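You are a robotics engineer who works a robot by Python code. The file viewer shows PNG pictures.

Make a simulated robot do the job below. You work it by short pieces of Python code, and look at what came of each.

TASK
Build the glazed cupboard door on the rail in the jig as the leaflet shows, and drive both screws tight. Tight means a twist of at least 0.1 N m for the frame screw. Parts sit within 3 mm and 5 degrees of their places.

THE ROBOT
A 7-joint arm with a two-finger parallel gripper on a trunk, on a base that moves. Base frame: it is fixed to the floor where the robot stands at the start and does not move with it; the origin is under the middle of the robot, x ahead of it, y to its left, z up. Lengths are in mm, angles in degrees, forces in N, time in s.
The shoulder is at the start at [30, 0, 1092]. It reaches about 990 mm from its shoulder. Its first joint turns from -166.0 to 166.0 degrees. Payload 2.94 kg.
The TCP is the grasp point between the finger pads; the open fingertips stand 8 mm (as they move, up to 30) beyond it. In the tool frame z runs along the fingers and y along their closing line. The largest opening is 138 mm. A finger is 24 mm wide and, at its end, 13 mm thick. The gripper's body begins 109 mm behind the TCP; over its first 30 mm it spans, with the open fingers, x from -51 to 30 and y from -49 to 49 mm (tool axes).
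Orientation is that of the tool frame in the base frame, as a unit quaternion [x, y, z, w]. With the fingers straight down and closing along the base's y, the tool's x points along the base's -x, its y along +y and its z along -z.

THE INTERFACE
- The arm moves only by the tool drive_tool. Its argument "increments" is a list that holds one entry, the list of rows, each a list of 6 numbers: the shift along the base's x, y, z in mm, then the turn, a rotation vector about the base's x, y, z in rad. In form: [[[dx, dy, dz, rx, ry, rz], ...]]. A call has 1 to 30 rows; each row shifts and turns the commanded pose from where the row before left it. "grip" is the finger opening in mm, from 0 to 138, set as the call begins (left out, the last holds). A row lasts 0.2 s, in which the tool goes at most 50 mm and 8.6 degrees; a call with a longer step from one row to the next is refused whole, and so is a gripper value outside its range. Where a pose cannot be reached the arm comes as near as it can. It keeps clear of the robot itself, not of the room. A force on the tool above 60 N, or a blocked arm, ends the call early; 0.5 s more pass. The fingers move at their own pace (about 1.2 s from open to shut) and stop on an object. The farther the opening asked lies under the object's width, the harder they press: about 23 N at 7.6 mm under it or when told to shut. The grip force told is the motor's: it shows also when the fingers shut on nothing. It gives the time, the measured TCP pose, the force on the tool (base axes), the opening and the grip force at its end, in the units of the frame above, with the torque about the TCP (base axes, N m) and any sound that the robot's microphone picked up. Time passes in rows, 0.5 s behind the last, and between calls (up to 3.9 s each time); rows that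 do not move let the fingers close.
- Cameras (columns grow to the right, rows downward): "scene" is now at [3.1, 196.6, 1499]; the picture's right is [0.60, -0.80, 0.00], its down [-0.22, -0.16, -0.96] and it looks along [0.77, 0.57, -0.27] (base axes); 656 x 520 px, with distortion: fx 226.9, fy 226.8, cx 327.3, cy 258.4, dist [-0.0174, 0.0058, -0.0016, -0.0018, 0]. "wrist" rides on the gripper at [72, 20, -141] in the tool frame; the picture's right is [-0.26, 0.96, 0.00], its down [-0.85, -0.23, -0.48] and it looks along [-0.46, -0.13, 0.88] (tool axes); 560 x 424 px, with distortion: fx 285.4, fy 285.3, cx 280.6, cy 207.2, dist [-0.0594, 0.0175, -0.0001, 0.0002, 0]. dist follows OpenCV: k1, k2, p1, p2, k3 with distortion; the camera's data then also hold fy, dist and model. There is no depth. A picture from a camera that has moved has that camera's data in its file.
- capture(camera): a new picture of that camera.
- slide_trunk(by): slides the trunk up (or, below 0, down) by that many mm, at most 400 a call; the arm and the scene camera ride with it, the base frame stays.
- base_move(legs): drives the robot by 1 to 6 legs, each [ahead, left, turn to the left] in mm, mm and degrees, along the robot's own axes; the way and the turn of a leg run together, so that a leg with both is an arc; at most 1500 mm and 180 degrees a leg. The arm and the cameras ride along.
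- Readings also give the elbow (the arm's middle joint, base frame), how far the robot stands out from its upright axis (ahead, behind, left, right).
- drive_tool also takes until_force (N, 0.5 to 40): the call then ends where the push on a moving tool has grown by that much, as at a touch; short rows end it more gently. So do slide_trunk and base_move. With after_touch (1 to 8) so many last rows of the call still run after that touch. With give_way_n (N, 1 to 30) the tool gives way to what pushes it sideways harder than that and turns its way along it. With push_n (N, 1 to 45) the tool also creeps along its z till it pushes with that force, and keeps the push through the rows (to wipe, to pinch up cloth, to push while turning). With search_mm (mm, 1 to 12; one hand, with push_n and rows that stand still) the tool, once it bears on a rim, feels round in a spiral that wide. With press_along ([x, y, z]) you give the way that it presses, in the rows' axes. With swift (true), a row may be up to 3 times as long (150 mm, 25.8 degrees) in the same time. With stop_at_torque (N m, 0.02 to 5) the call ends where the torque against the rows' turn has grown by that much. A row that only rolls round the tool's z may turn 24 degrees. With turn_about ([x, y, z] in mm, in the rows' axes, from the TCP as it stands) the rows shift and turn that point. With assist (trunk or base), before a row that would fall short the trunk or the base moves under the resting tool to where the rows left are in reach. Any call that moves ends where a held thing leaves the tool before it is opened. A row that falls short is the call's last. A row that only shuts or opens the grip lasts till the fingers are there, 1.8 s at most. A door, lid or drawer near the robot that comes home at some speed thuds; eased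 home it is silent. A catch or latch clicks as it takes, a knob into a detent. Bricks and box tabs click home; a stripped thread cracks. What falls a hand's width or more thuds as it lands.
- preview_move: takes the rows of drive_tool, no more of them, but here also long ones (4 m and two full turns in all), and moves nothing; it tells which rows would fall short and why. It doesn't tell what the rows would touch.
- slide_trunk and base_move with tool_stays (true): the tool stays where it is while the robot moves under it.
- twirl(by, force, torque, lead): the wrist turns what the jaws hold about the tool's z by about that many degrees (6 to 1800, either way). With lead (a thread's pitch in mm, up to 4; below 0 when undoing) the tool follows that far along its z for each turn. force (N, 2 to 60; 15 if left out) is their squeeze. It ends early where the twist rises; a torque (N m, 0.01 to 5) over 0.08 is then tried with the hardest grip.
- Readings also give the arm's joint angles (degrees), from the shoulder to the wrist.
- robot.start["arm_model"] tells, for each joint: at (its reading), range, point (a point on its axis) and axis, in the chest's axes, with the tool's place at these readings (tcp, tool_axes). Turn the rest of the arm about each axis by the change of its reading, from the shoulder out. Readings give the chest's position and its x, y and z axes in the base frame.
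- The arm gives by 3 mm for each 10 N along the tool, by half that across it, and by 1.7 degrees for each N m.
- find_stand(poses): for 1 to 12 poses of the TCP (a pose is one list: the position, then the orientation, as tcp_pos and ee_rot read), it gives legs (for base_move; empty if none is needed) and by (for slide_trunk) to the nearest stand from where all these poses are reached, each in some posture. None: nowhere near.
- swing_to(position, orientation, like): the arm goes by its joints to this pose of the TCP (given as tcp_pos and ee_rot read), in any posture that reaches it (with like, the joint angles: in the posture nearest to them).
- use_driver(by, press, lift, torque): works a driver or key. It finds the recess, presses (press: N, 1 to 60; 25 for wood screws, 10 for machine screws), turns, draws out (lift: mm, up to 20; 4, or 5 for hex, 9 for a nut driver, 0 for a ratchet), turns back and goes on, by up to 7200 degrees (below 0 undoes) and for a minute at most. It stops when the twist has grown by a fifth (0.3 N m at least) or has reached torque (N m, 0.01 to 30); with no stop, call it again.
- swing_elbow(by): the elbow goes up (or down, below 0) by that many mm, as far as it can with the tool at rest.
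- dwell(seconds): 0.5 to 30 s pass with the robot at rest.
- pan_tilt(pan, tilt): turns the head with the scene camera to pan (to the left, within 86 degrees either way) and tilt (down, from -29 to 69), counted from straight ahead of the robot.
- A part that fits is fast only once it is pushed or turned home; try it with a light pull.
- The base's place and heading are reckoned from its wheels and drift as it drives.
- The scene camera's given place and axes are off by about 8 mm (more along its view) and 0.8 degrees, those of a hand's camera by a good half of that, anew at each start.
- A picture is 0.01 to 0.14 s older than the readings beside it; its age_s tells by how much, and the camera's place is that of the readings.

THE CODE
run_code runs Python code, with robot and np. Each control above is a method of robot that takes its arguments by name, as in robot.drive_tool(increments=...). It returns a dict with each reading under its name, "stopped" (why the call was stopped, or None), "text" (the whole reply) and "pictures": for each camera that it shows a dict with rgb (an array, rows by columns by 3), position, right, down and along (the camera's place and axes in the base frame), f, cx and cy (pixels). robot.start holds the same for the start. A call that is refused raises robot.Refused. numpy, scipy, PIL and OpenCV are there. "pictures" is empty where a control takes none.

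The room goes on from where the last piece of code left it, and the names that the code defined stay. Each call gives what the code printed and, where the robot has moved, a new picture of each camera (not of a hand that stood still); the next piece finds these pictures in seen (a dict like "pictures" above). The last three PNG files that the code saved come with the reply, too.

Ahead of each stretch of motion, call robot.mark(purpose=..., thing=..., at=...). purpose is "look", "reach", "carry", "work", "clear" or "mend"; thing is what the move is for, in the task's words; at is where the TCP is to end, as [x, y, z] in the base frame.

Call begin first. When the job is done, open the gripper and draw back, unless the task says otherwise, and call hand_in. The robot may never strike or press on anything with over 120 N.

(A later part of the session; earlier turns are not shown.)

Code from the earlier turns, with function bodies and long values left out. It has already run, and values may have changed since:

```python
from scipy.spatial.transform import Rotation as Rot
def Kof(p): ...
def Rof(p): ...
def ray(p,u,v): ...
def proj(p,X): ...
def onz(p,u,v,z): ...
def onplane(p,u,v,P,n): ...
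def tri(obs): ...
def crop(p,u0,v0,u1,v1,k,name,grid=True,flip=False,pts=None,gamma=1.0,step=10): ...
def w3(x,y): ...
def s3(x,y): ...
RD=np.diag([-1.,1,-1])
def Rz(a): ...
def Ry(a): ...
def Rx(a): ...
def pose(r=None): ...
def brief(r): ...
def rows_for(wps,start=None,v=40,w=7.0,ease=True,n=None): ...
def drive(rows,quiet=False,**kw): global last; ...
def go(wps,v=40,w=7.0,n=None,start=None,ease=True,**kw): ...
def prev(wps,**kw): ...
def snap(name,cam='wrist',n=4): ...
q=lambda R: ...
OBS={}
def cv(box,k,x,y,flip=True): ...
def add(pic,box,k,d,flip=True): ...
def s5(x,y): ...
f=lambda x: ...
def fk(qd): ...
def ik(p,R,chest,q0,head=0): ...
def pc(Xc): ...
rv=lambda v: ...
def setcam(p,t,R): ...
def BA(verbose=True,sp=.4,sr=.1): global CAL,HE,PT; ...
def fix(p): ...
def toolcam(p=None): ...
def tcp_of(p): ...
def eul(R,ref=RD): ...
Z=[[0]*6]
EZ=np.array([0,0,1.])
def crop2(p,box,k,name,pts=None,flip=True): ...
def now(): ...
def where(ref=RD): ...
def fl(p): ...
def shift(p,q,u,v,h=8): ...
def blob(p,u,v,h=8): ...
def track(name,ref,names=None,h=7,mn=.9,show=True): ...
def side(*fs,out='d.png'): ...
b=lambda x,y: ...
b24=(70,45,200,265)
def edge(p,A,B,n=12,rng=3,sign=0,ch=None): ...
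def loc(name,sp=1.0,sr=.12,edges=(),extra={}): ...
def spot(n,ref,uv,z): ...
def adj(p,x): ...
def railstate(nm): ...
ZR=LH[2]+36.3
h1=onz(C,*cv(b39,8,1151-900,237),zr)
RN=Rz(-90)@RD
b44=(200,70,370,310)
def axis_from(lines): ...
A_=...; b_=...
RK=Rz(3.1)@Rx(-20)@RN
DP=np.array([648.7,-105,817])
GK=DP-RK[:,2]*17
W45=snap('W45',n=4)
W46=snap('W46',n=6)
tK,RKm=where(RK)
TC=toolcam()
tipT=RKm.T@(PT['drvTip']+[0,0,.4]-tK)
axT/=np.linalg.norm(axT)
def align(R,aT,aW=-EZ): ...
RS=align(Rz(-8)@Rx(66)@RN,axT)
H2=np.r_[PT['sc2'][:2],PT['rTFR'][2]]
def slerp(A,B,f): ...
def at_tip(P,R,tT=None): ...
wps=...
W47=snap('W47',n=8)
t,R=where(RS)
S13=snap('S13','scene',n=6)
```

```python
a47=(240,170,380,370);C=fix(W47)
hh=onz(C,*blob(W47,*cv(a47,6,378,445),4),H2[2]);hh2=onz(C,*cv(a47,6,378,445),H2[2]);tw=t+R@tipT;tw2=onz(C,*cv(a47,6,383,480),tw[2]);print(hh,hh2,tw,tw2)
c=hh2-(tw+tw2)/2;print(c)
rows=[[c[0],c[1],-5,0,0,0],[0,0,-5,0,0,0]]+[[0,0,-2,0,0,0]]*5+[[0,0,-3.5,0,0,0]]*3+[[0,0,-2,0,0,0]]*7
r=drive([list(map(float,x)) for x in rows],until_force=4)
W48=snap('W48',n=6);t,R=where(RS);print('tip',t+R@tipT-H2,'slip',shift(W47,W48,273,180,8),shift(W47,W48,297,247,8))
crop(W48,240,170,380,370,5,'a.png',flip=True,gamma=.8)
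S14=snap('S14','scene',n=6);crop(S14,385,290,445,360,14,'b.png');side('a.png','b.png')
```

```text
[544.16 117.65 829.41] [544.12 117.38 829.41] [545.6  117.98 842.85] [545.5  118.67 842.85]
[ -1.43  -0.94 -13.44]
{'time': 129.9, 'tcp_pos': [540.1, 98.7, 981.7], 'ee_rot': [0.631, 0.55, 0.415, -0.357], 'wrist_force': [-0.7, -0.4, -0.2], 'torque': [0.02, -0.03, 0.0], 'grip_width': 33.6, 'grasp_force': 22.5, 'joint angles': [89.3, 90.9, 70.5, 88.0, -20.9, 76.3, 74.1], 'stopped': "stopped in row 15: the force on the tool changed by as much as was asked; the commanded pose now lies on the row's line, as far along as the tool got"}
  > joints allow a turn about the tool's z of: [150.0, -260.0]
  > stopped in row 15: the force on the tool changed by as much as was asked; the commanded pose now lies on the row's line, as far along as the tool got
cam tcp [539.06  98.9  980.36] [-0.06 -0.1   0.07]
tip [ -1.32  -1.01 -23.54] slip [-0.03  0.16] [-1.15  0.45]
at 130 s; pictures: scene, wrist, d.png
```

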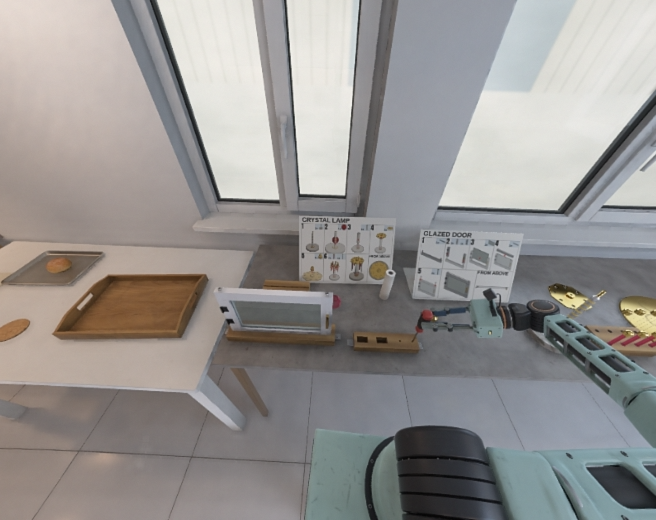

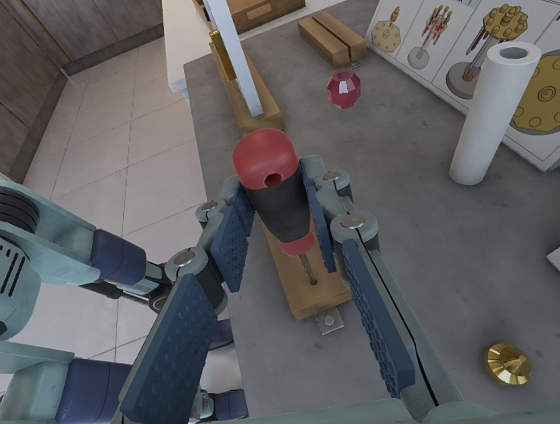

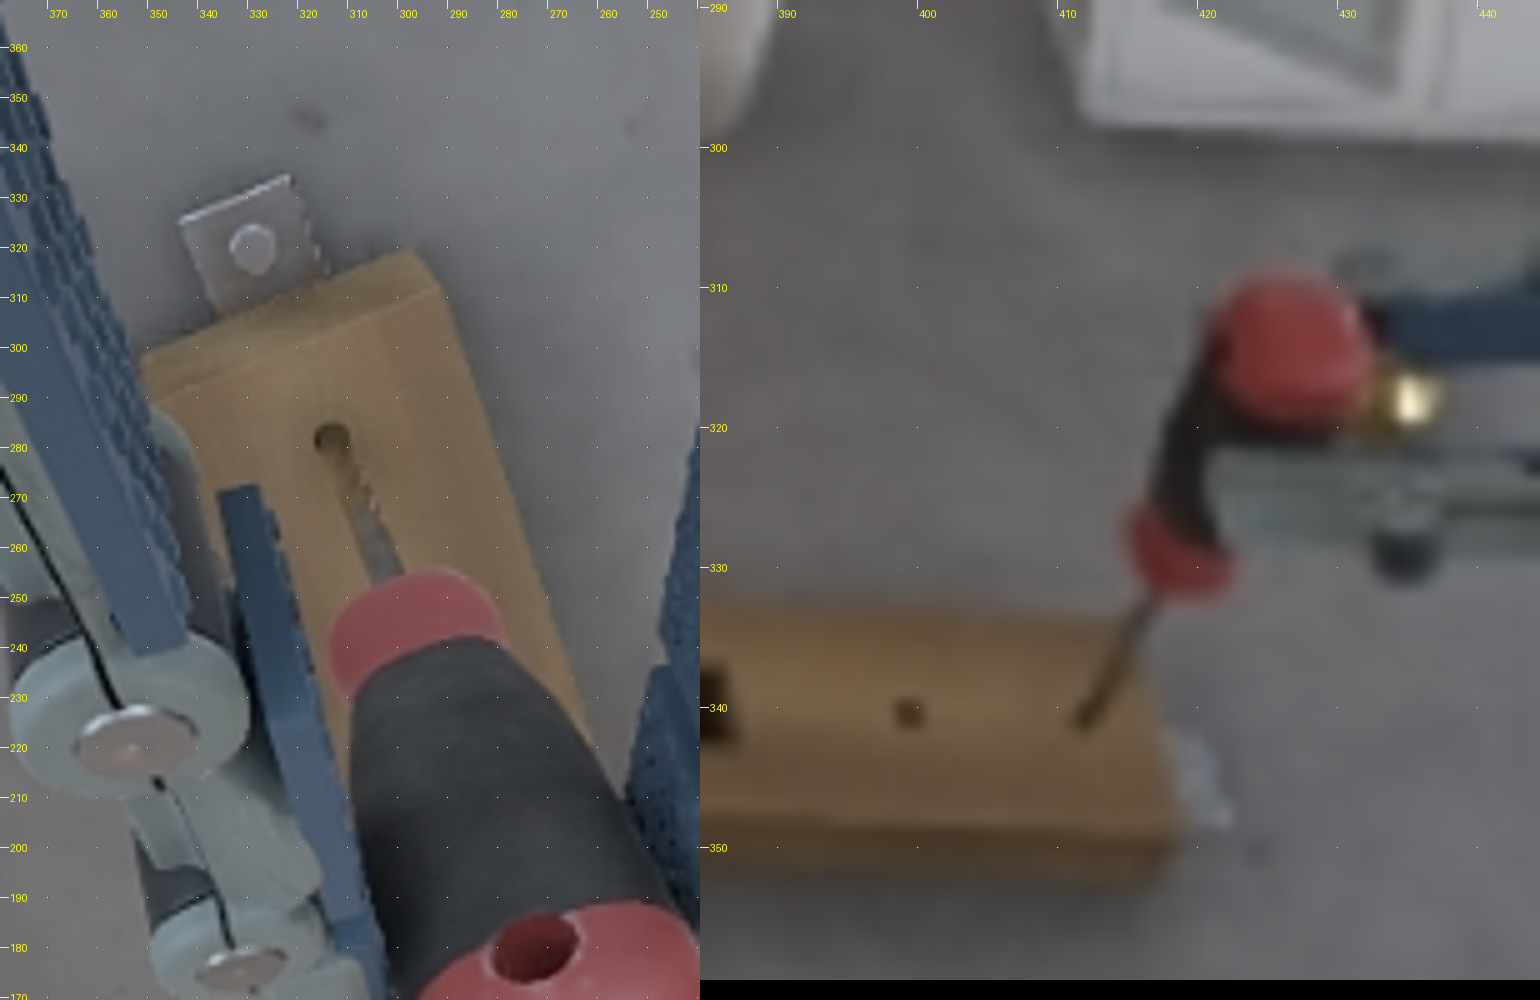

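```python
tS,RSm=t.copy(),R.copy()
robot.mark(purpose="reach",thing="screwdriver, from behind",at=fl(H2+[0,0,158]))
r=drive(Z*2,grip=64)
W49=snap('W49',n=6);t,R=where(RS)
crop(W49,190,90,380,350,4,'a.png',flip=True,gamma=.8)
S15=snap('S15','scene',n=6);crop(S15,385,290,445,360,14,'b.png');side('a.png','b.png')
```

```text
{'time': 130.9, 'tcp_pos': [540.2, 98.7, 981.8], 'ee_rot': [0.631, 0.55, 0.415, -0.357], 'wrist_force': [0.4, 0.6, 0.7], 'torque': [0.03, -0.01, -0.02], 'grip_width': 63.4, 'grasp_force': 0.0, 'joint angles': [89.3, 90.9, 70.5, 88.0, -20.9, 76.3, 74.2], 'stopped': None}
  > mean force: [0.02, -0.07, 0.06]
  > joints allow a turn about the tool's z of: [150.0, -260.0]
cam tcp [539.05  98.91 980.36] [-0.06 -0.09  0.06]
at 131 s; pictures: scene, wrist, d.png
```

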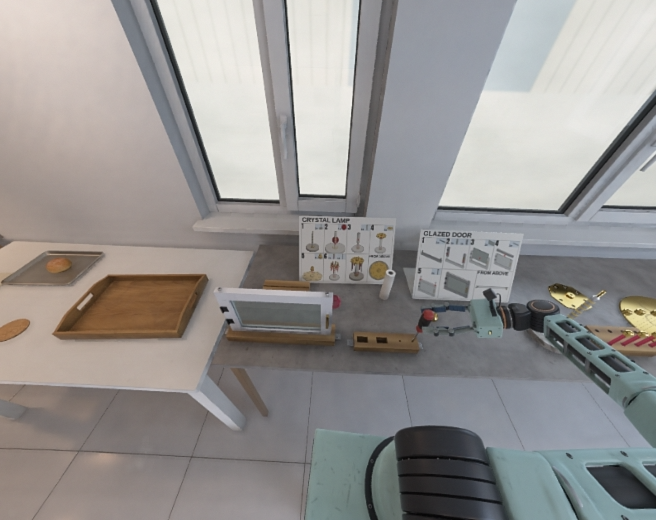

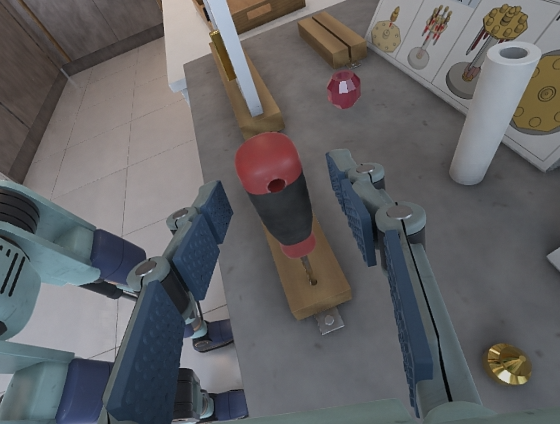

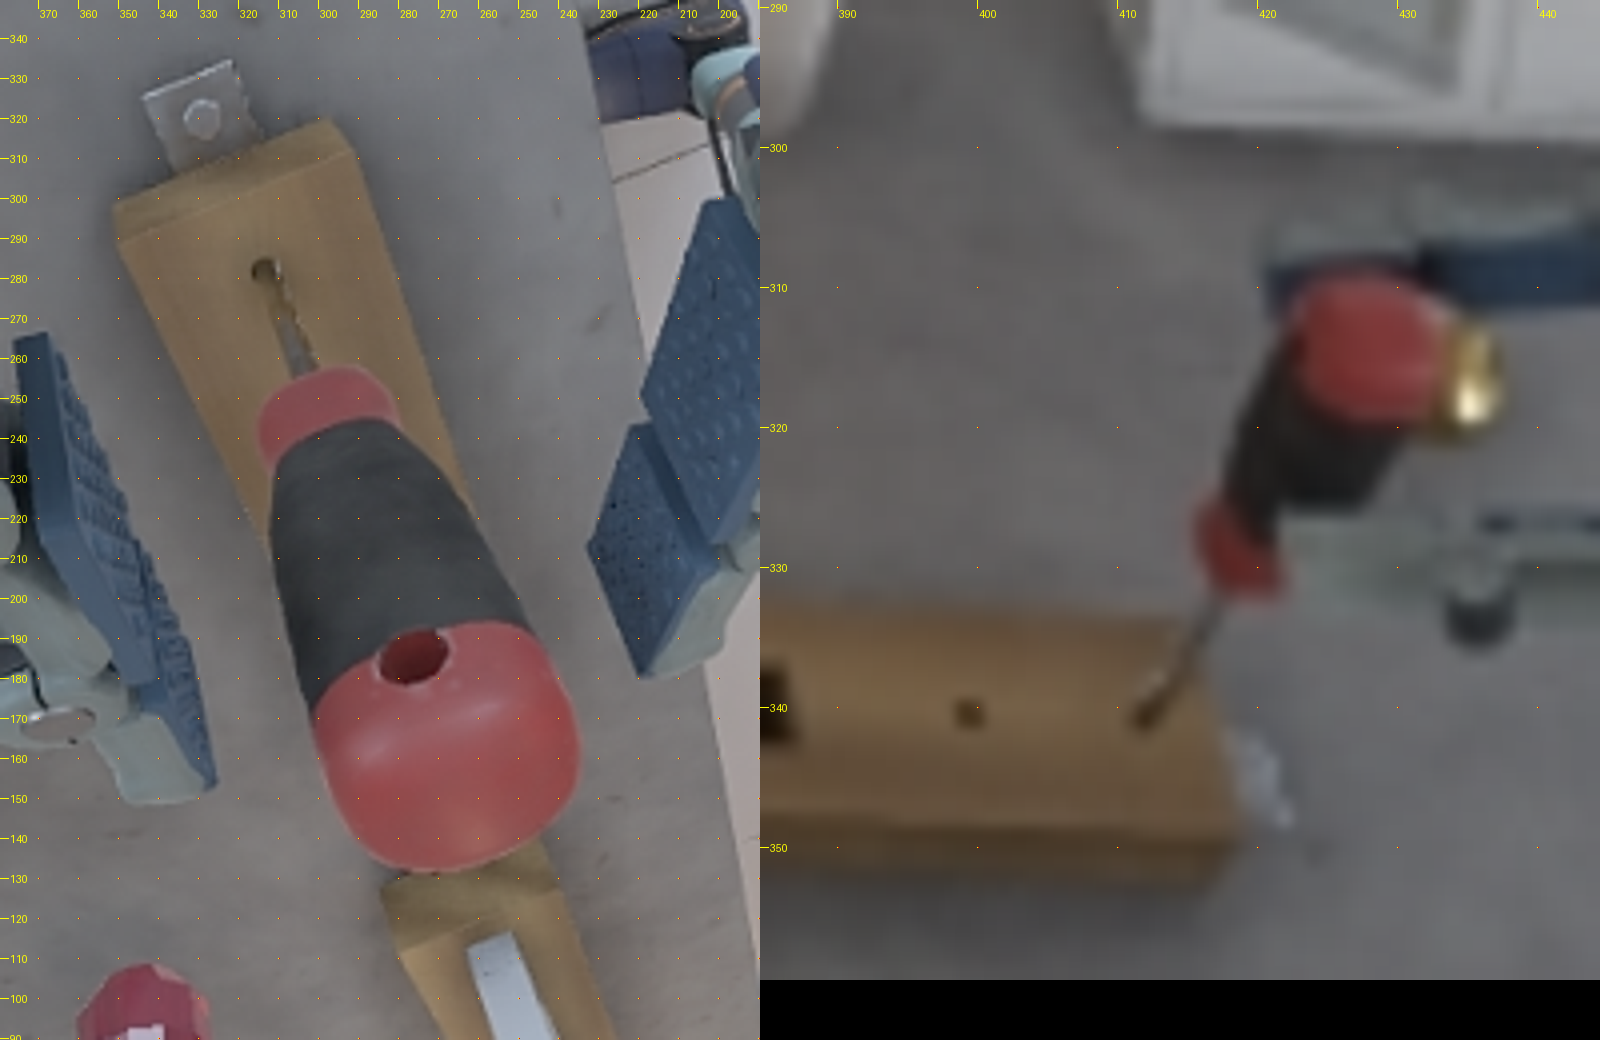

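```python
a49=(190,90,380,350)
add('W49',a49,4,dict(rTFR=(356,149),rTBR=(117,244)));OBS['H2']={'W49':cv(a47,5,332,438)};PT['H2']=H2
C=loc('W49');t,R=tcp_of(C);print(t,eul(R,RS));tS,RSm=t.copy(),R.copy()
hT=RKm.T@(PT['drvHole']-tK);h0=t+R@hT
a=onz(C,*cv(a47,5,535,947),h0[2]);b_=onz(C,*cv(a49,4,413,657),h0[2]);print(h0,a,b_-a)
tp=t+R@tipT;ax=R@axT;piv=tp-ax*12;top=tp-ax*190+(b_-a);axn=(piv-top)/np.linalg.norm(piv-top);tpn=piv+axn*12;print(tp,ax,tpn,axn)
RA=align(Rz(-8)@RN,EZ,axn);GA=tpn-axn*179.5
cen=tpn-axn*168
wps=[]
for f in(.25,.5,.75,1):
    Rf=slerp(R,RA,f);o=(1-f)*(R.T@(cen-t))+f*np.array([0,0,11.5]);wps.append((cen-Rf@o,Rf))
prev(wps,start=(t,R))
r=go(wps,start=(t,R),w=7,grip=52)
W50=snap('W50',n=6);t,R=where(RA);print(GA)
crop(W50,190,80,380,310,5,'a.png',flip=True,gamma=.8,pts=proj(TC,[[0,0,-25],[0,0,156]]))
S16=snap('S16','scene',n=6);crop(S16,395,280,455,350,14,'b.png');side('a.png','b.png')
```

```text
loc [ 0.74  0.97 -0.44  0.05 -0.05 -0.01] {'rTFR': [0.5, -0.1], 'rTBR': [-0.5, 0.1], 'H2': [0.0, -0.2]} []
[539.9   99.99 980.01] [-0.   -0.14  0.05]
[543.62 103.19 996.7 ] [543.19 102.26 996.7 ] [ 0.94 -3.99  0.  ]
[543.1  117.02 805.54] [ 0. -0. -1.] [543.03 117.29 805.54] [-0.    0.02 -1.  ]
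every row is in reach
{'time': 133.6, 'tcp_pos': [544.2, 112.9, 986.0], 'ee_rot': [0.756, 0.654, 0.009, -0.011], 'wrist_force': [-0.3, 0.4, 0.2], 'torque': [0.0, 0.01, 0.0], 'grip_width': 51.6, 'grasp_force': 0.0, 'joint angles': [65.6, 44.4, 58.0, 116.5, -49.6, 49.0, 119.5], 'stopped': None}
  > joints allow a turn about the tool's z of: [150.0, -310.0]
cam tcp [543.7  113.12 986.48] [ 0.17 -0.   -0.21]
[543.53 113.28 984.99]
at 134 s; pictures: scene, wrist, d.png
```

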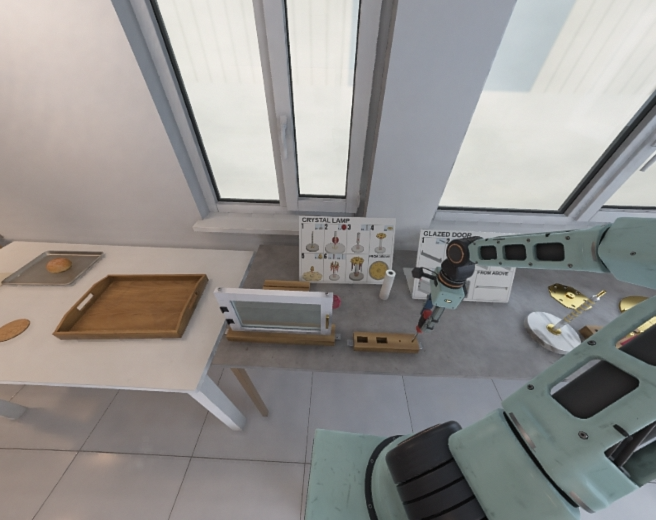

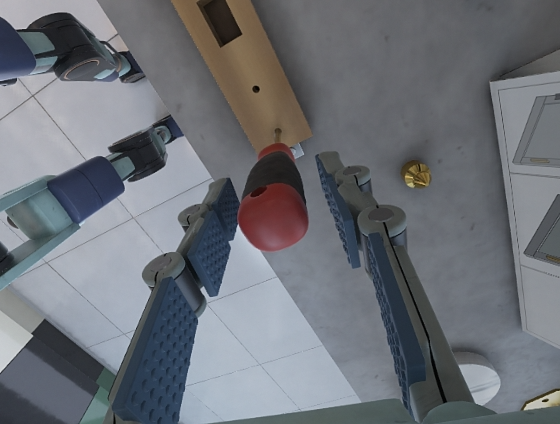

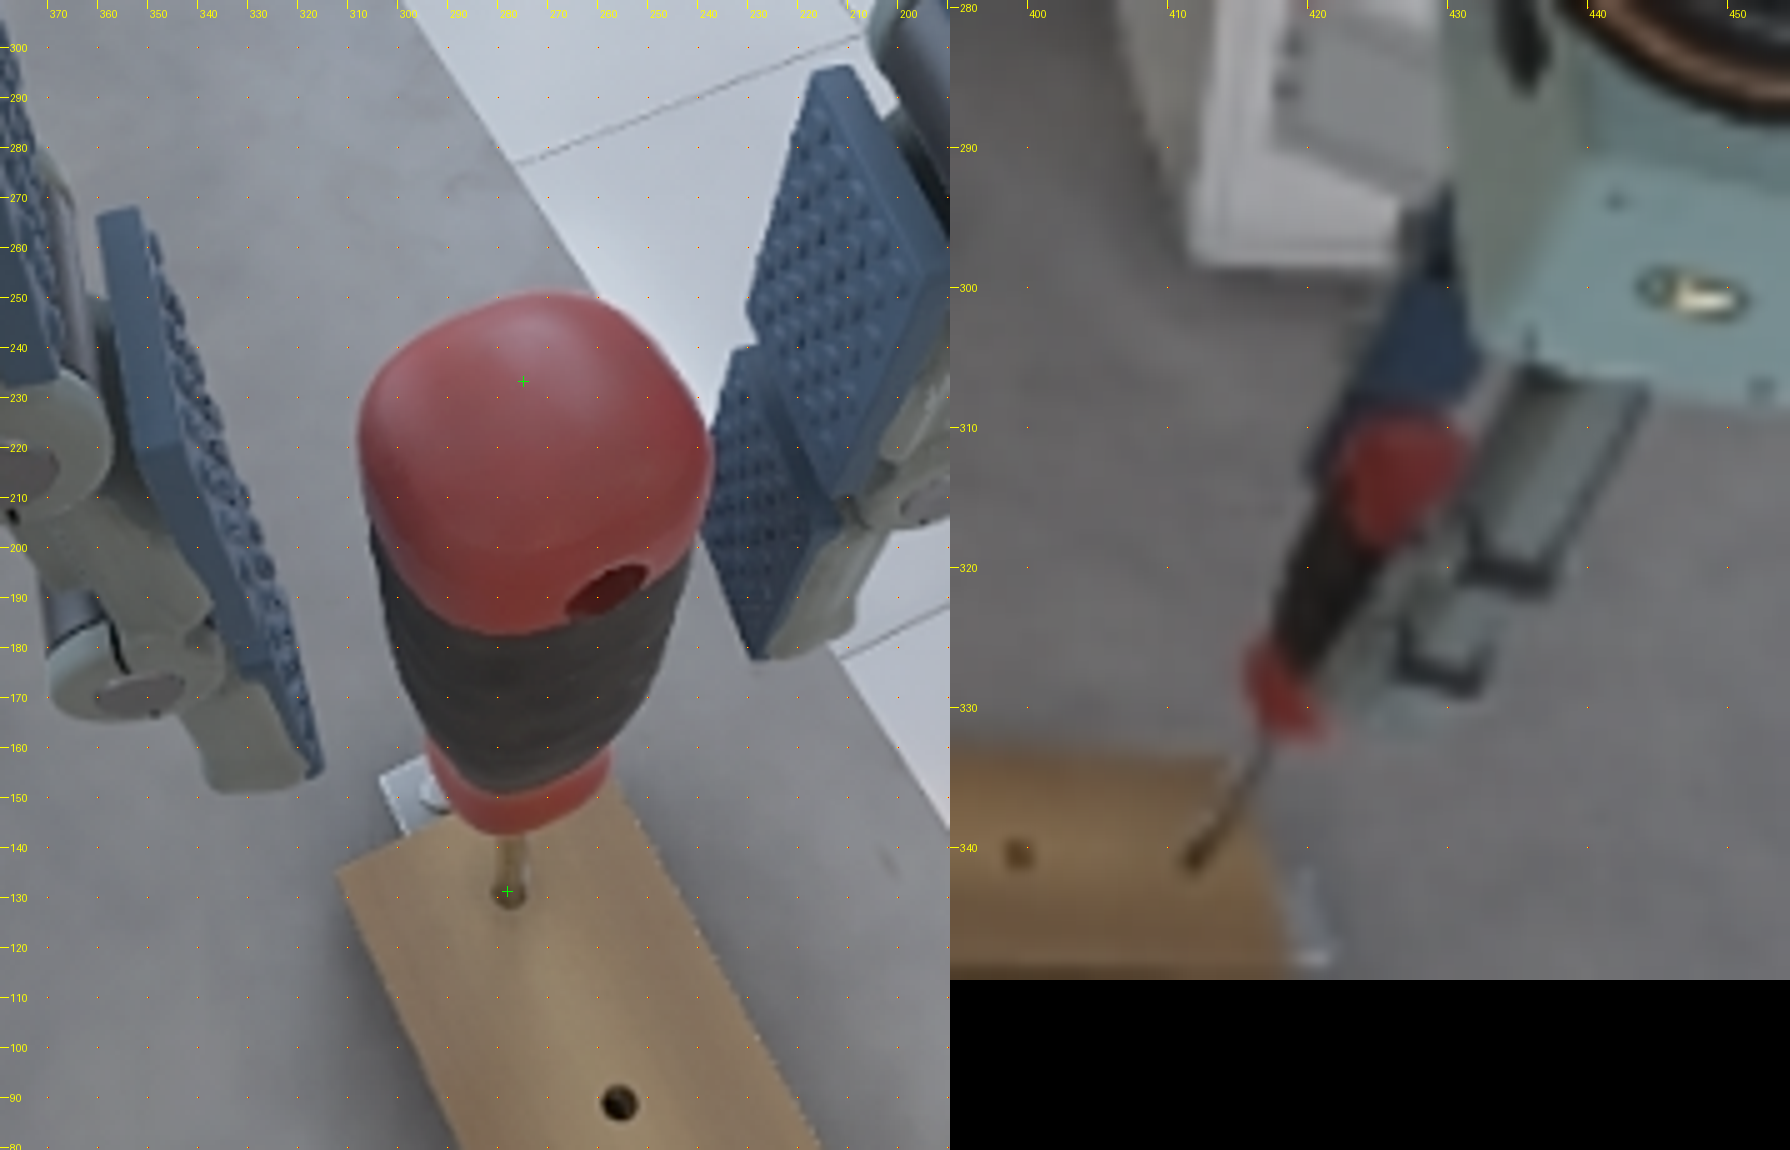

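```python
a50=(190,80,380,310)
add('W50',a50,5,dict(rTBR=(335,874),H2=(509,893)));OBS['H1']={'W50':cv(a50,5,619,1103)};PT['H1']=np.r_[PT['sc1'][:2],H2[2]]
C=loc('W50');t,R=tcp_of(C);print(t,eul(R,RA),R.T@(H2-t),R.T@(tpn-t),R.T@(tpn-axn*190-t))
zh=(R.T@(tpn-axn*190.3-t))[2];hq=onz(TC,*cv(a50,5,607,590),zh);print('hang hole in tool',hq)
off=hT-tipT;off=off-axT*(off@axT);print('hole offset from axis (other side)',off,np.linalg.norm(off),(hT-tipT)@axT)
th=np.linspace(0,2*np.pi,36);sq=lambda r,z,n=2.8:np.c_[r*np.sign(np.cos(th))*np.abs(np.cos(th))**(2/n),r*np.sign(np.sin(th))*np.abs(np.sin(th))**(2/n),th*0+z]
crop(W50,220,110,330,270,7,'a.png',flip=True,gamma=.8,pts=proj(TC,np.r_[sq(16.5,-12),sq(13.3,71)]))
```

```text
loc [ 0.32 -0.42  0.16 -0.04 -0.03 -0.07] {'rTBR': [-0.2, 0.8], 'H2': [-0.1, -0.1], 'H1': [0.3, -0.4]} []
[544.01 112.64 986.67] [ 0.13 -0.03 -0.29] [  0.22  -0.27 157.32] [  0.1   -0.61 181.2 ] [ 0.54 -0.55 -8.8 ]
hang hole in tool [14.51 -4.4  -9.1 ]
hole offset from axis (other side) [ -5.5    2.9  -12.41] 13.88294398503699 -191.1633995325893
at 134 s; pictures: a.png
```

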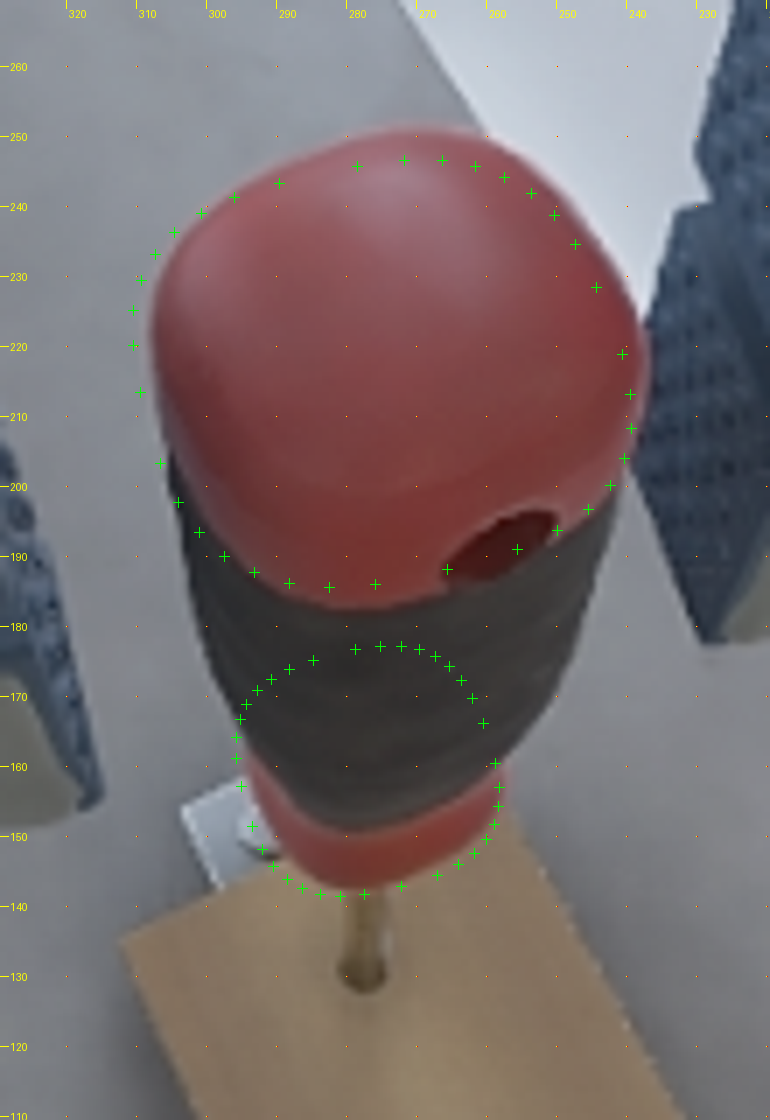

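```python
d=R@np.array([.6,-.8,.8])
r=drive([list(map(float,np.r_[d,0,0,0]))]+Z*2,grip=0)
W51=snap('W51',n=4);t=t+d;tA,RAm=t.copy(),R.copy()
LT=180.4
if 28<r['grip_width']<38:
    RW=Rz(45)@RD;SR=np.array([545.5,429.6,ZR+8.5])
    robot.mark(purpose="carry",thing="screwdriver",at=fl(SR+[0,0,LT+5]))
    up=-R[:,2]
    rows=[list(map(float,np.r_[up*k,0,0,0])) for k in(5,12,18)]
    wps=[(t+[0,40,190],Rz(-50)@RD),([545,310,1275],Rz(15)@RD),(SR+[0,-15,LT+28],RW),(SR+[0,0,LT+16],RW)]
    rows+=rows_for(wps,start=(t+up*35,R),v=35,w=8.2);print(len(rows),robot.preview_move(increments=[rows])['text'])
    r=drive(rows)
    W52=snap('W52',n=8);t,R=where(RW)
    crop(W52,240,85,315,175,12,'a.png',flip=True,gamma=.9,pts=np.r_[proj(TC,[[0,0,LT]]),proj(fix(W52),[SR])])
    S17=snap('S17','scene',n=8);crop(S17,300,240,360,310,15,'b.png');side('a.png','b.png')
```

```text
{'time': 134.3, 'tcp_pos': [542.5, 113.0, 984.1], 'ee_rot': [0.757, 0.653, 0.006, -0.013], 'wrist_force': [-0.3, -0.4, -0.2], 'torque': [0.0, -0.02, 0.0], 'grip_width': 33.5, 'grasp_force': 22.9, 'joint angles': [65.3, 44.5, 57.8, 116.4, -49.4, 49.1, 119.5], 'stopped': None}
  > mean force: [0.67, 0.51, 0.29]
  > joints allow a turn about the tool's z of: [150.0, -310.0]
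23 every row is in reach
{'time': 139.4, 'tcp_pos': [545.7, 429.5, 1257.0], 'ee_rot': [-0.385, 0.923, -0.003, 0.001], 'wrist_force': [0.3, -0.1, -0.7], 'torque': [0.01, 0.0, -0.01], 'grip_width': 33.5, 'grasp_force': 23.1, 'joint angles': [35.8, 44.9, 99.0, 92.8, -44.7, 94.5, 17.2], 'stopped': None}
  > joints allow a turn about the tool's z of: [180.0, -200.0]
cam tcp [ 545.21  429.22 1257.31] [-0.25 -0.33  0.2 ]
at 139 s; pictures: scene, wrist, d.png
```

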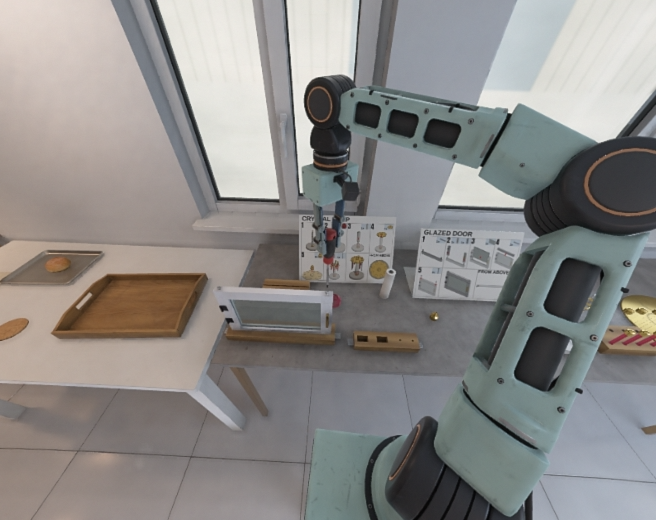

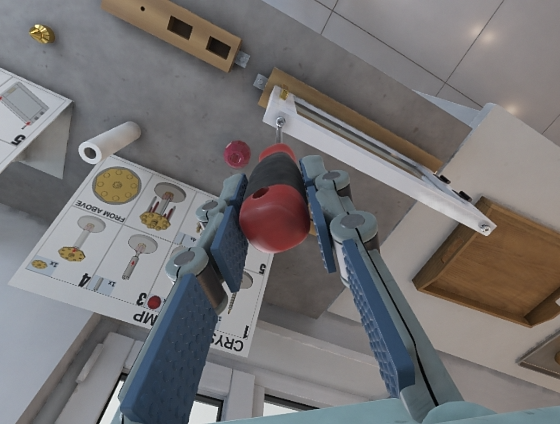

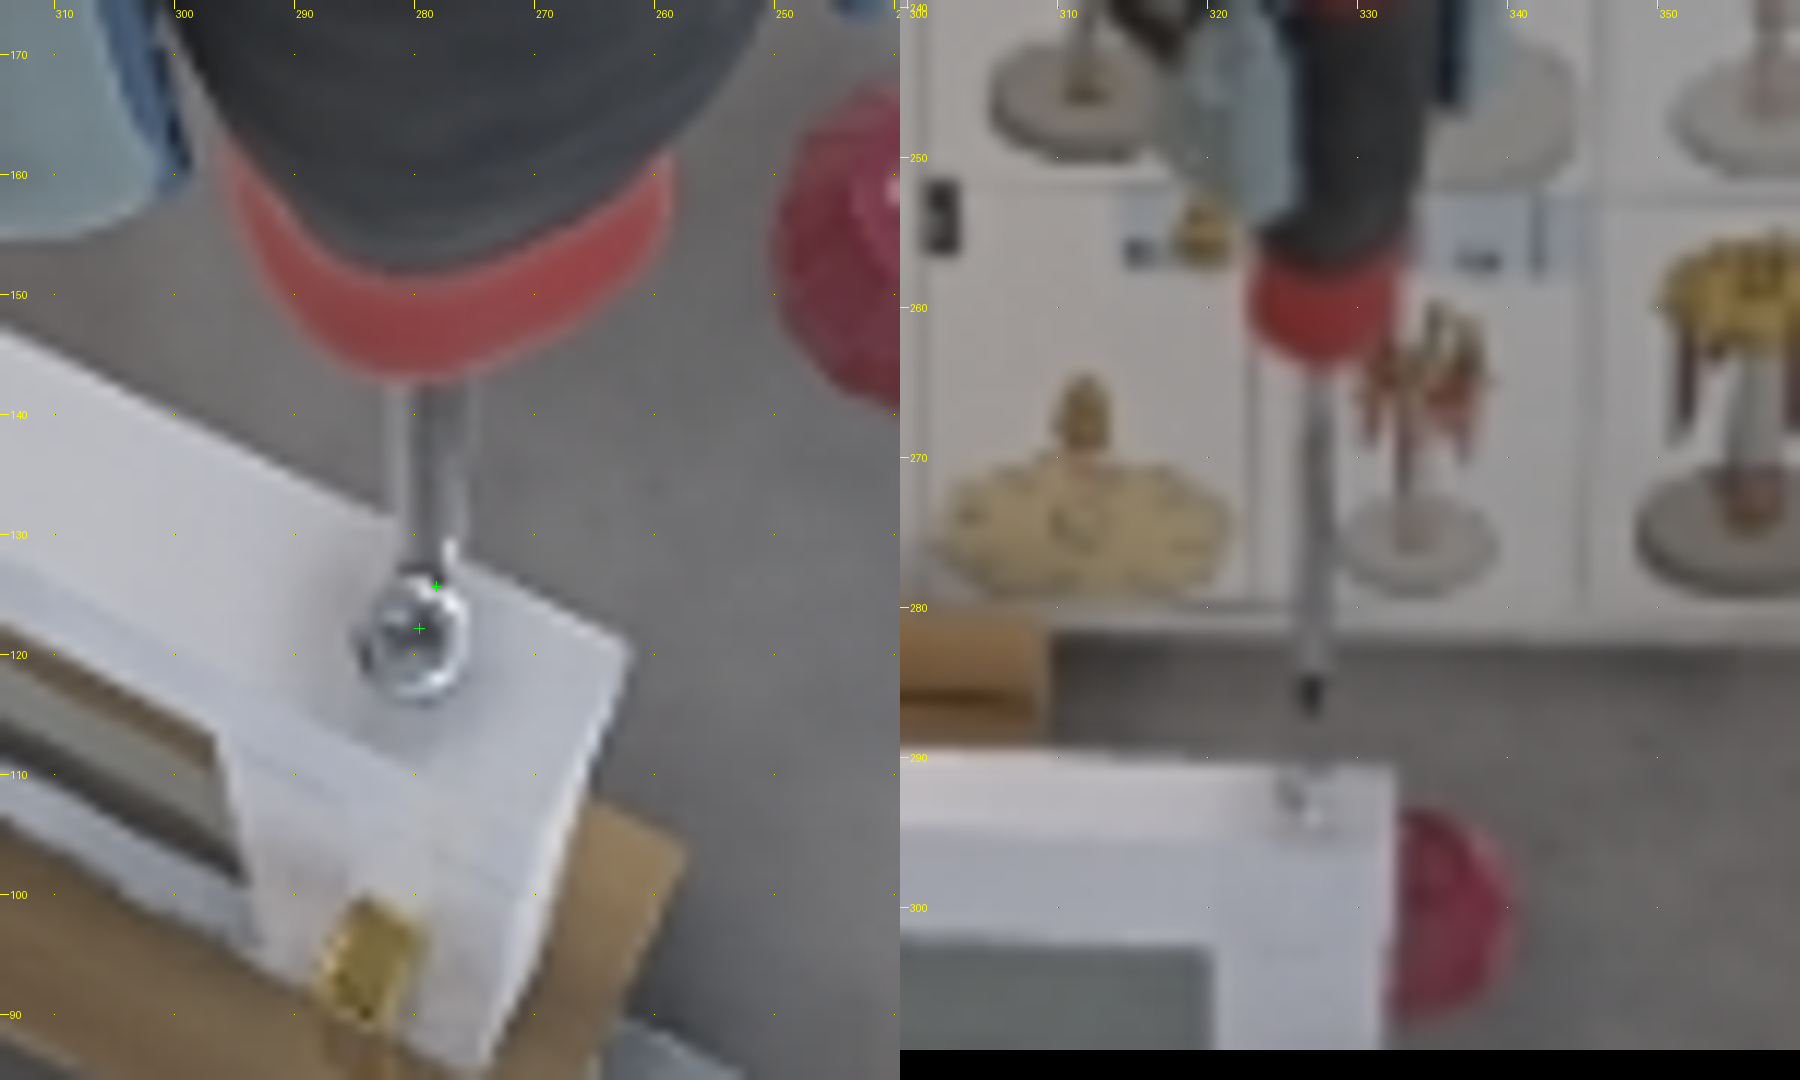

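```python
a52=(240,85,315,175);C=fix(W52);tipA=np.array([-.5,.8,LT])
hd=onz(C,*cv(a52,12,415,630),SR[2]);print(hd,t+R@tipA)
robot.mark(purpose="work",thing="right frame screw",at=fl(hd+[0,0,LT-6]))
r=go([at_tip(hd+[0,0,6],RW,tipA)],start=(t,R),v=8)
W53=snap('W53',n=8);t,R=where(RW);print(t+R@tipA)
crop(W53,240,85,315,175,12,'a.png',flip=True,gamma=.9,pts=np.r_[proj(TC,[tipA,tipA+[0,0,6]]),proj(fix(W53),[hd])])
S18=snap('S18','scene',n=8);crop(S18,300,240,360,310,15,'b.png');side('a.png','b.png')
```

```text
[ 545.2  429.9 1060.3] [ 546.03  429.35 1076.91]
{'time': 140.4, 'tcp_pos': [545.1, 428.9, 1245.5], 'ee_rot': [-0.381, 0.925, 0.001, 0.0], 'wrist_force': [0.7, 0.2, -0.7], 'torque': [-0.01, -0.02, -0.02], 'grip_width': 33.5, 'grasp_force': 22.5, 'joint angles': [36.3, 45.4, 98.4, 94.2, -44.8, 93.0, 17.8], 'stopped': None}
  > joints allow a turn about the tool's z of: [180.0, -200.0]
cam tcp [ 545.2   428.27 1245.65] [ 0.09  0.01 -0.13]
[ 544.97  429.47 1065.25]
at 140 s; pictures: scene, wrist, d.png
```

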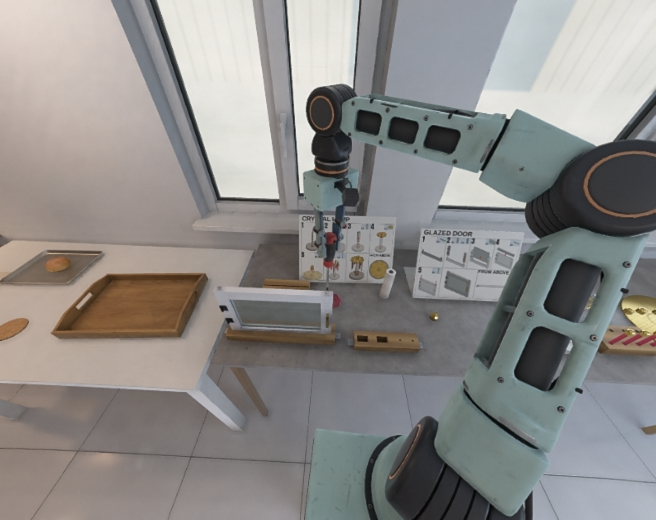

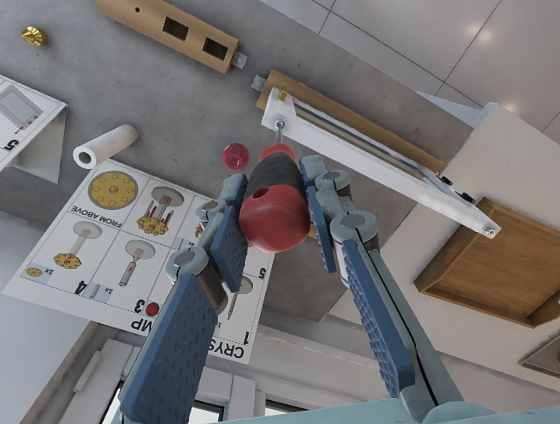

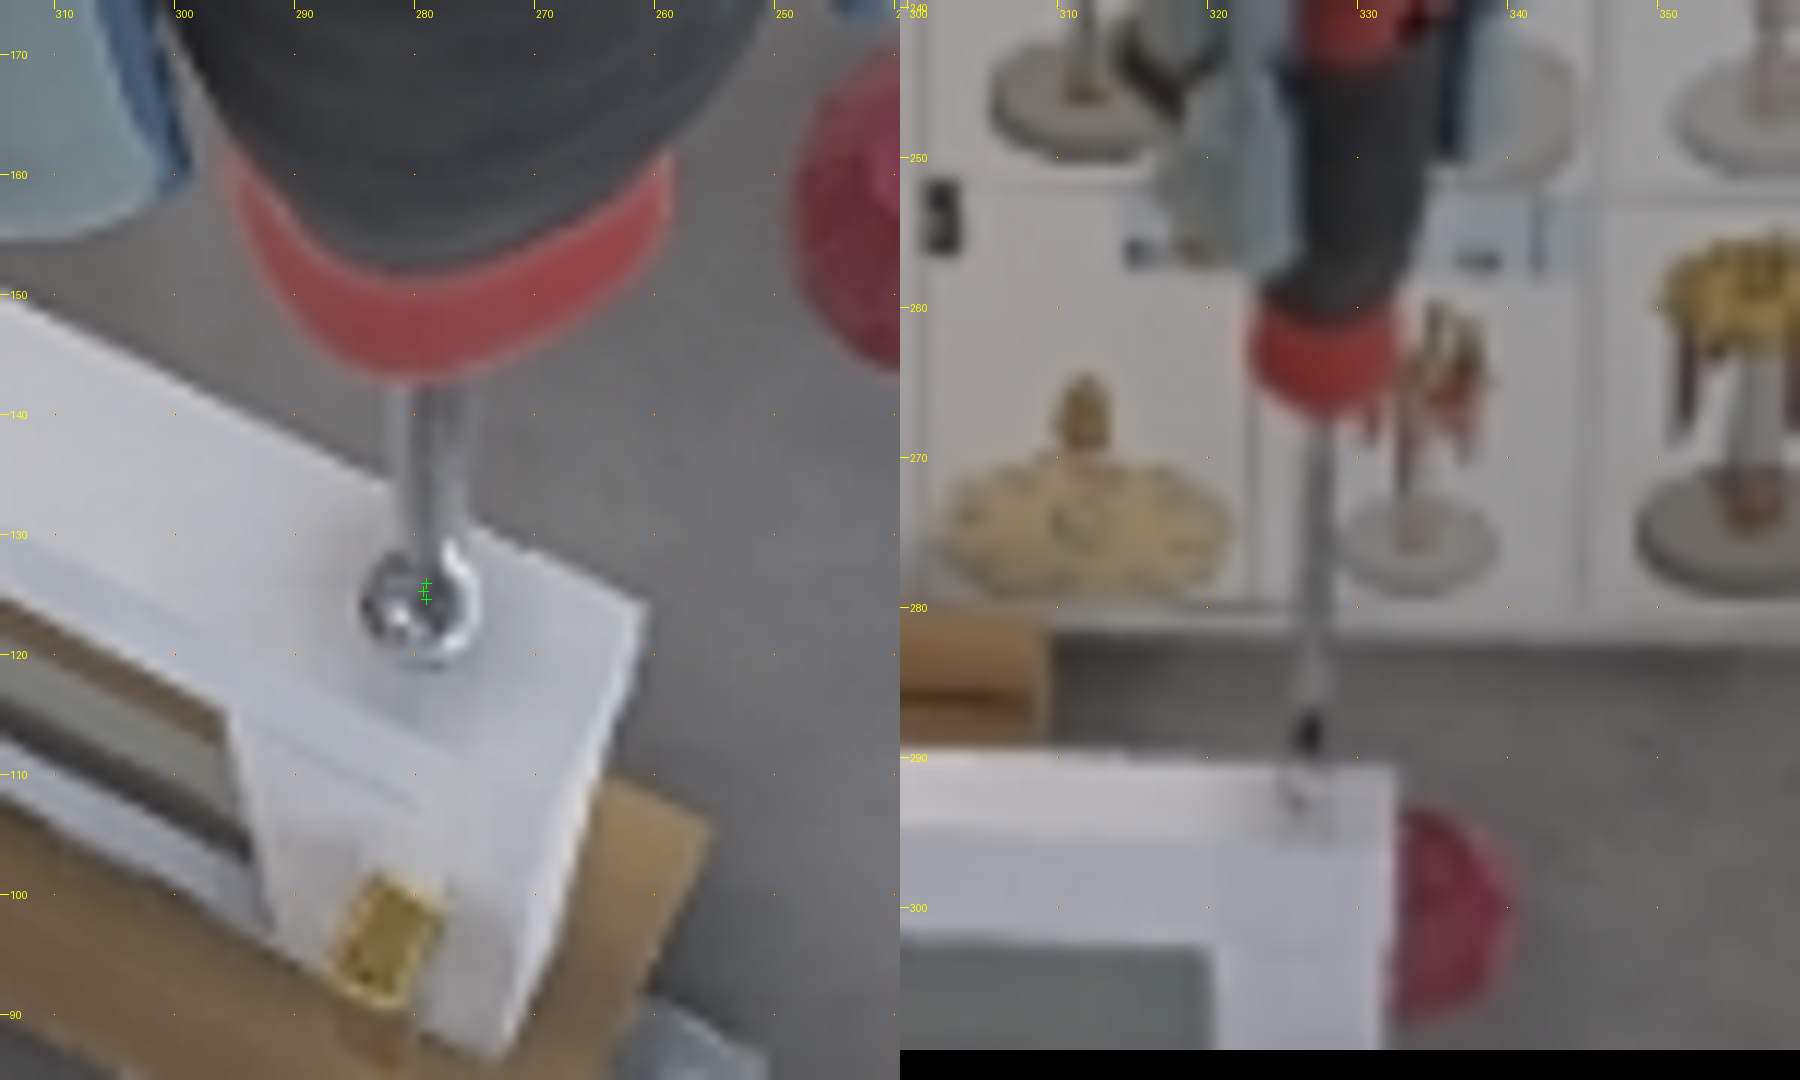

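```python
last=robot.use_driver(by=3600,press=10,lift=4,torque=0.25);print(last['text'])
W54=snap('W54',n=8);t,R=where(RW);print(t+R@tipA,R[:,2],'slip',shift(W53,W54,258,192,8),shift(W53,W54,279,147,7))
crop(W54,240,85,315,175,12,'a.png',flip=True,gamma=.9,pts=np.r_[proj(TC,[tipA]),proj(fix(W54),[hd])])
S19=snap('S19','scene',n=8);crop(S19,300,240,360,310,15,'b.png');side('a.png','b.png')
```

```text
time: 197.1
tcp_pos: [542.3, 429.6, 1239.0]
ee_rot: [0.753, 0.658, 0.0, -0.002]
wrist_force: [-0.8, 0.3, 0.1]
torque: [-0.01, -0.01, 0.02]
grip_width: 33.5
grasp_force: 22.9
joint angles: [2.4, 10.7, 29.9, 95.5, -5.2, 75.3, 126.1]
elbow: [237.0, 265.6, 1568.6]
trunk travel left (down, up): [-440.0, 14.0]
robot x, y, heading: [109.8, 257.1, 0.0]
stands out: [484.0, 283.0, 283.0, 283.0]
chest position: [110.5, 252.8, 1218.9]
chest axes: [[1.0, -0.0019, -0.0001], [0.0019, 1.0, -0.0001], [0.0001, 0.0001, 1.0]]
head pan, tilt: [5.1, 42.1]
turned: 888.0
cam tcp [ 542.32  429.57 1239.48] [  -0.31    0.31 -142.82]
[ 542.11  429.44 1059.08] [-0.01  0.   -1.  ] slip [1.08 0.14] [-3.17  0.01]
at 197 s; pictures: scene, wrist, d.png
```

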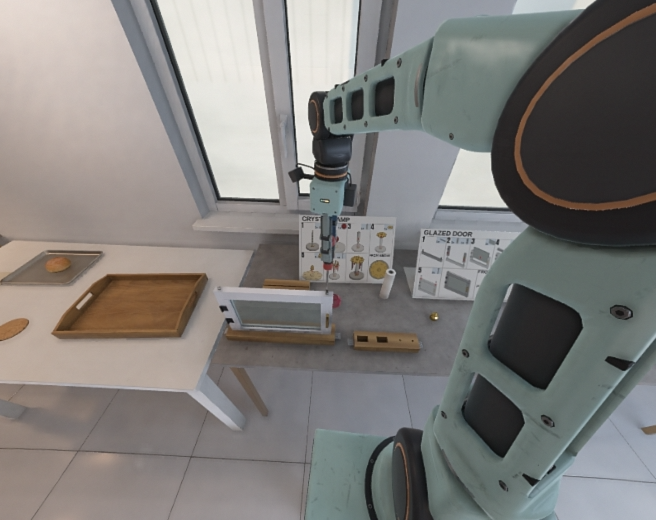

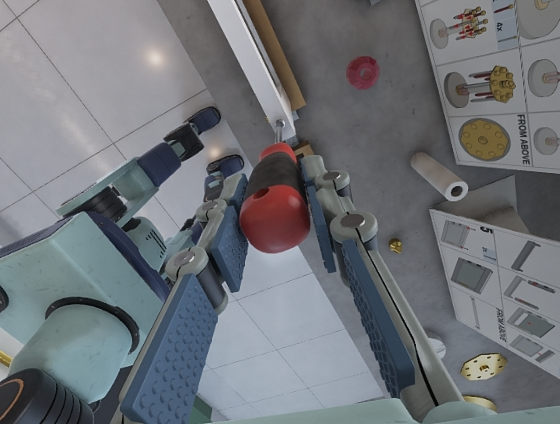

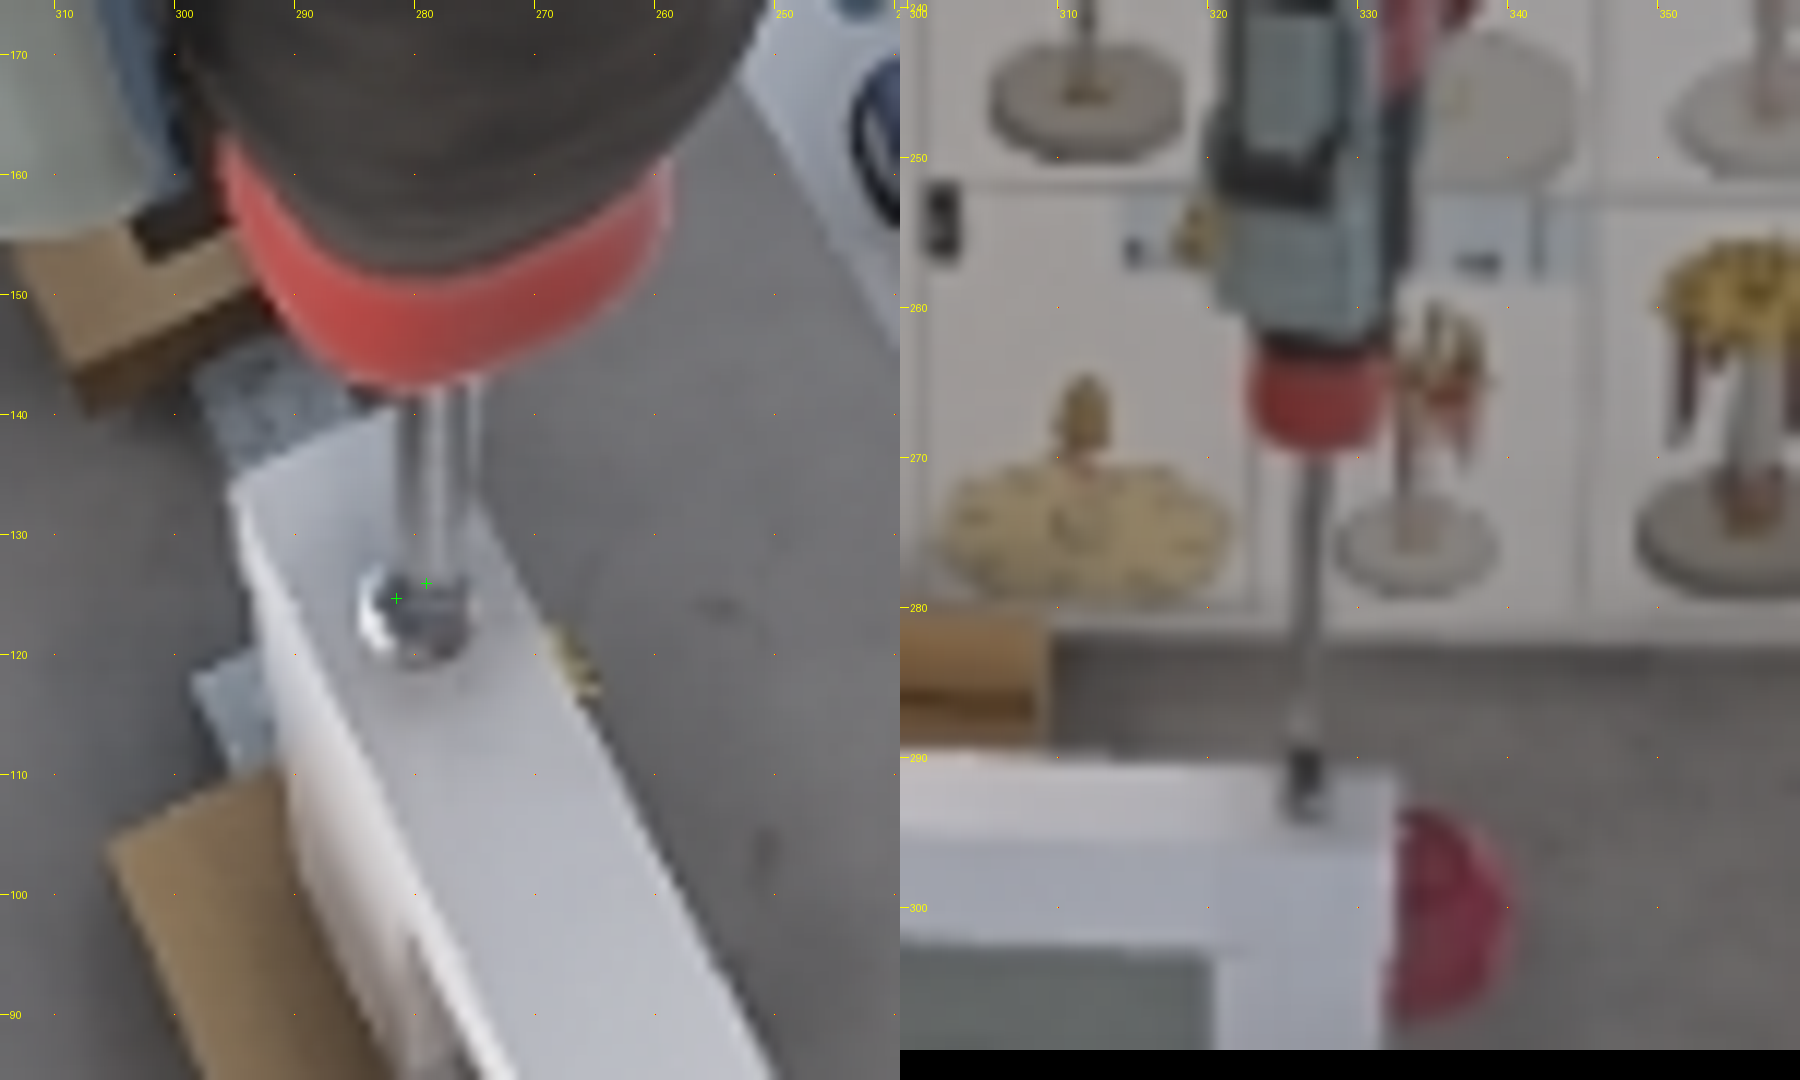

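```python
last=robot.use_driver(by=3600,press=10,lift=4,torque=0.25);print(last['text'])
def dstate(nm,box=(300,240,360,310)):
    W=snap(nm,n=8);t,R=now();print('tip',t+R@tipA,'z',R[:,2].round(3).tolist(),'slip',shift(W53,W,258,192,8))
    crop(W,240,85,315,175,12,'a.png',flip=True,gamma=.9,pts=proj(TC,[tipA]))
    S=snap('S'+nm,'scene',n=8);crop(S,*box,15,'b.png');side('a.png','b.png');return t,R
t,R=dstate('W55')
```

```text
time: 226.4
tcp_pos: [544.5, 429.8, 1232.8]
ee_rot: [0.322, 0.947, -0.004, 0.001]
wrist_force: [-0.3, -0.2, -0.2]
torque: [0.0, -0.04, 0.01]
grip_width: 33.5
grasp_force: 23.0
joint angles: [-4.3, 10.7, 22.7, 96.1, -4.7, 74.2, 65.3]
elbow: [238.4, 274.5, 1568.7]
trunk travel left (down, up): [-440.0, 14.0]
robot x, y, heading: [109.8, 257.1, 0.0]
stands out: [486.0, 283.0, 283.0, 283.0]
chest position: [110.3, 252.7, 1218.7]
chest axes: [[1.0, -0.0019, 0.0001], [0.0019, 1.0, 0.0], [-0.0001, 0.0, 1.0]]
head pan, tilt: [5.1, 42.1]
turned: 577.0
stopped: the twist has grown
tip [ 544.58  429.48 1051.18] z [0.002, -0.008, -1.0] slip [0.33 0.66]
at 226 s; pictures: scene, wrist, d.png
```

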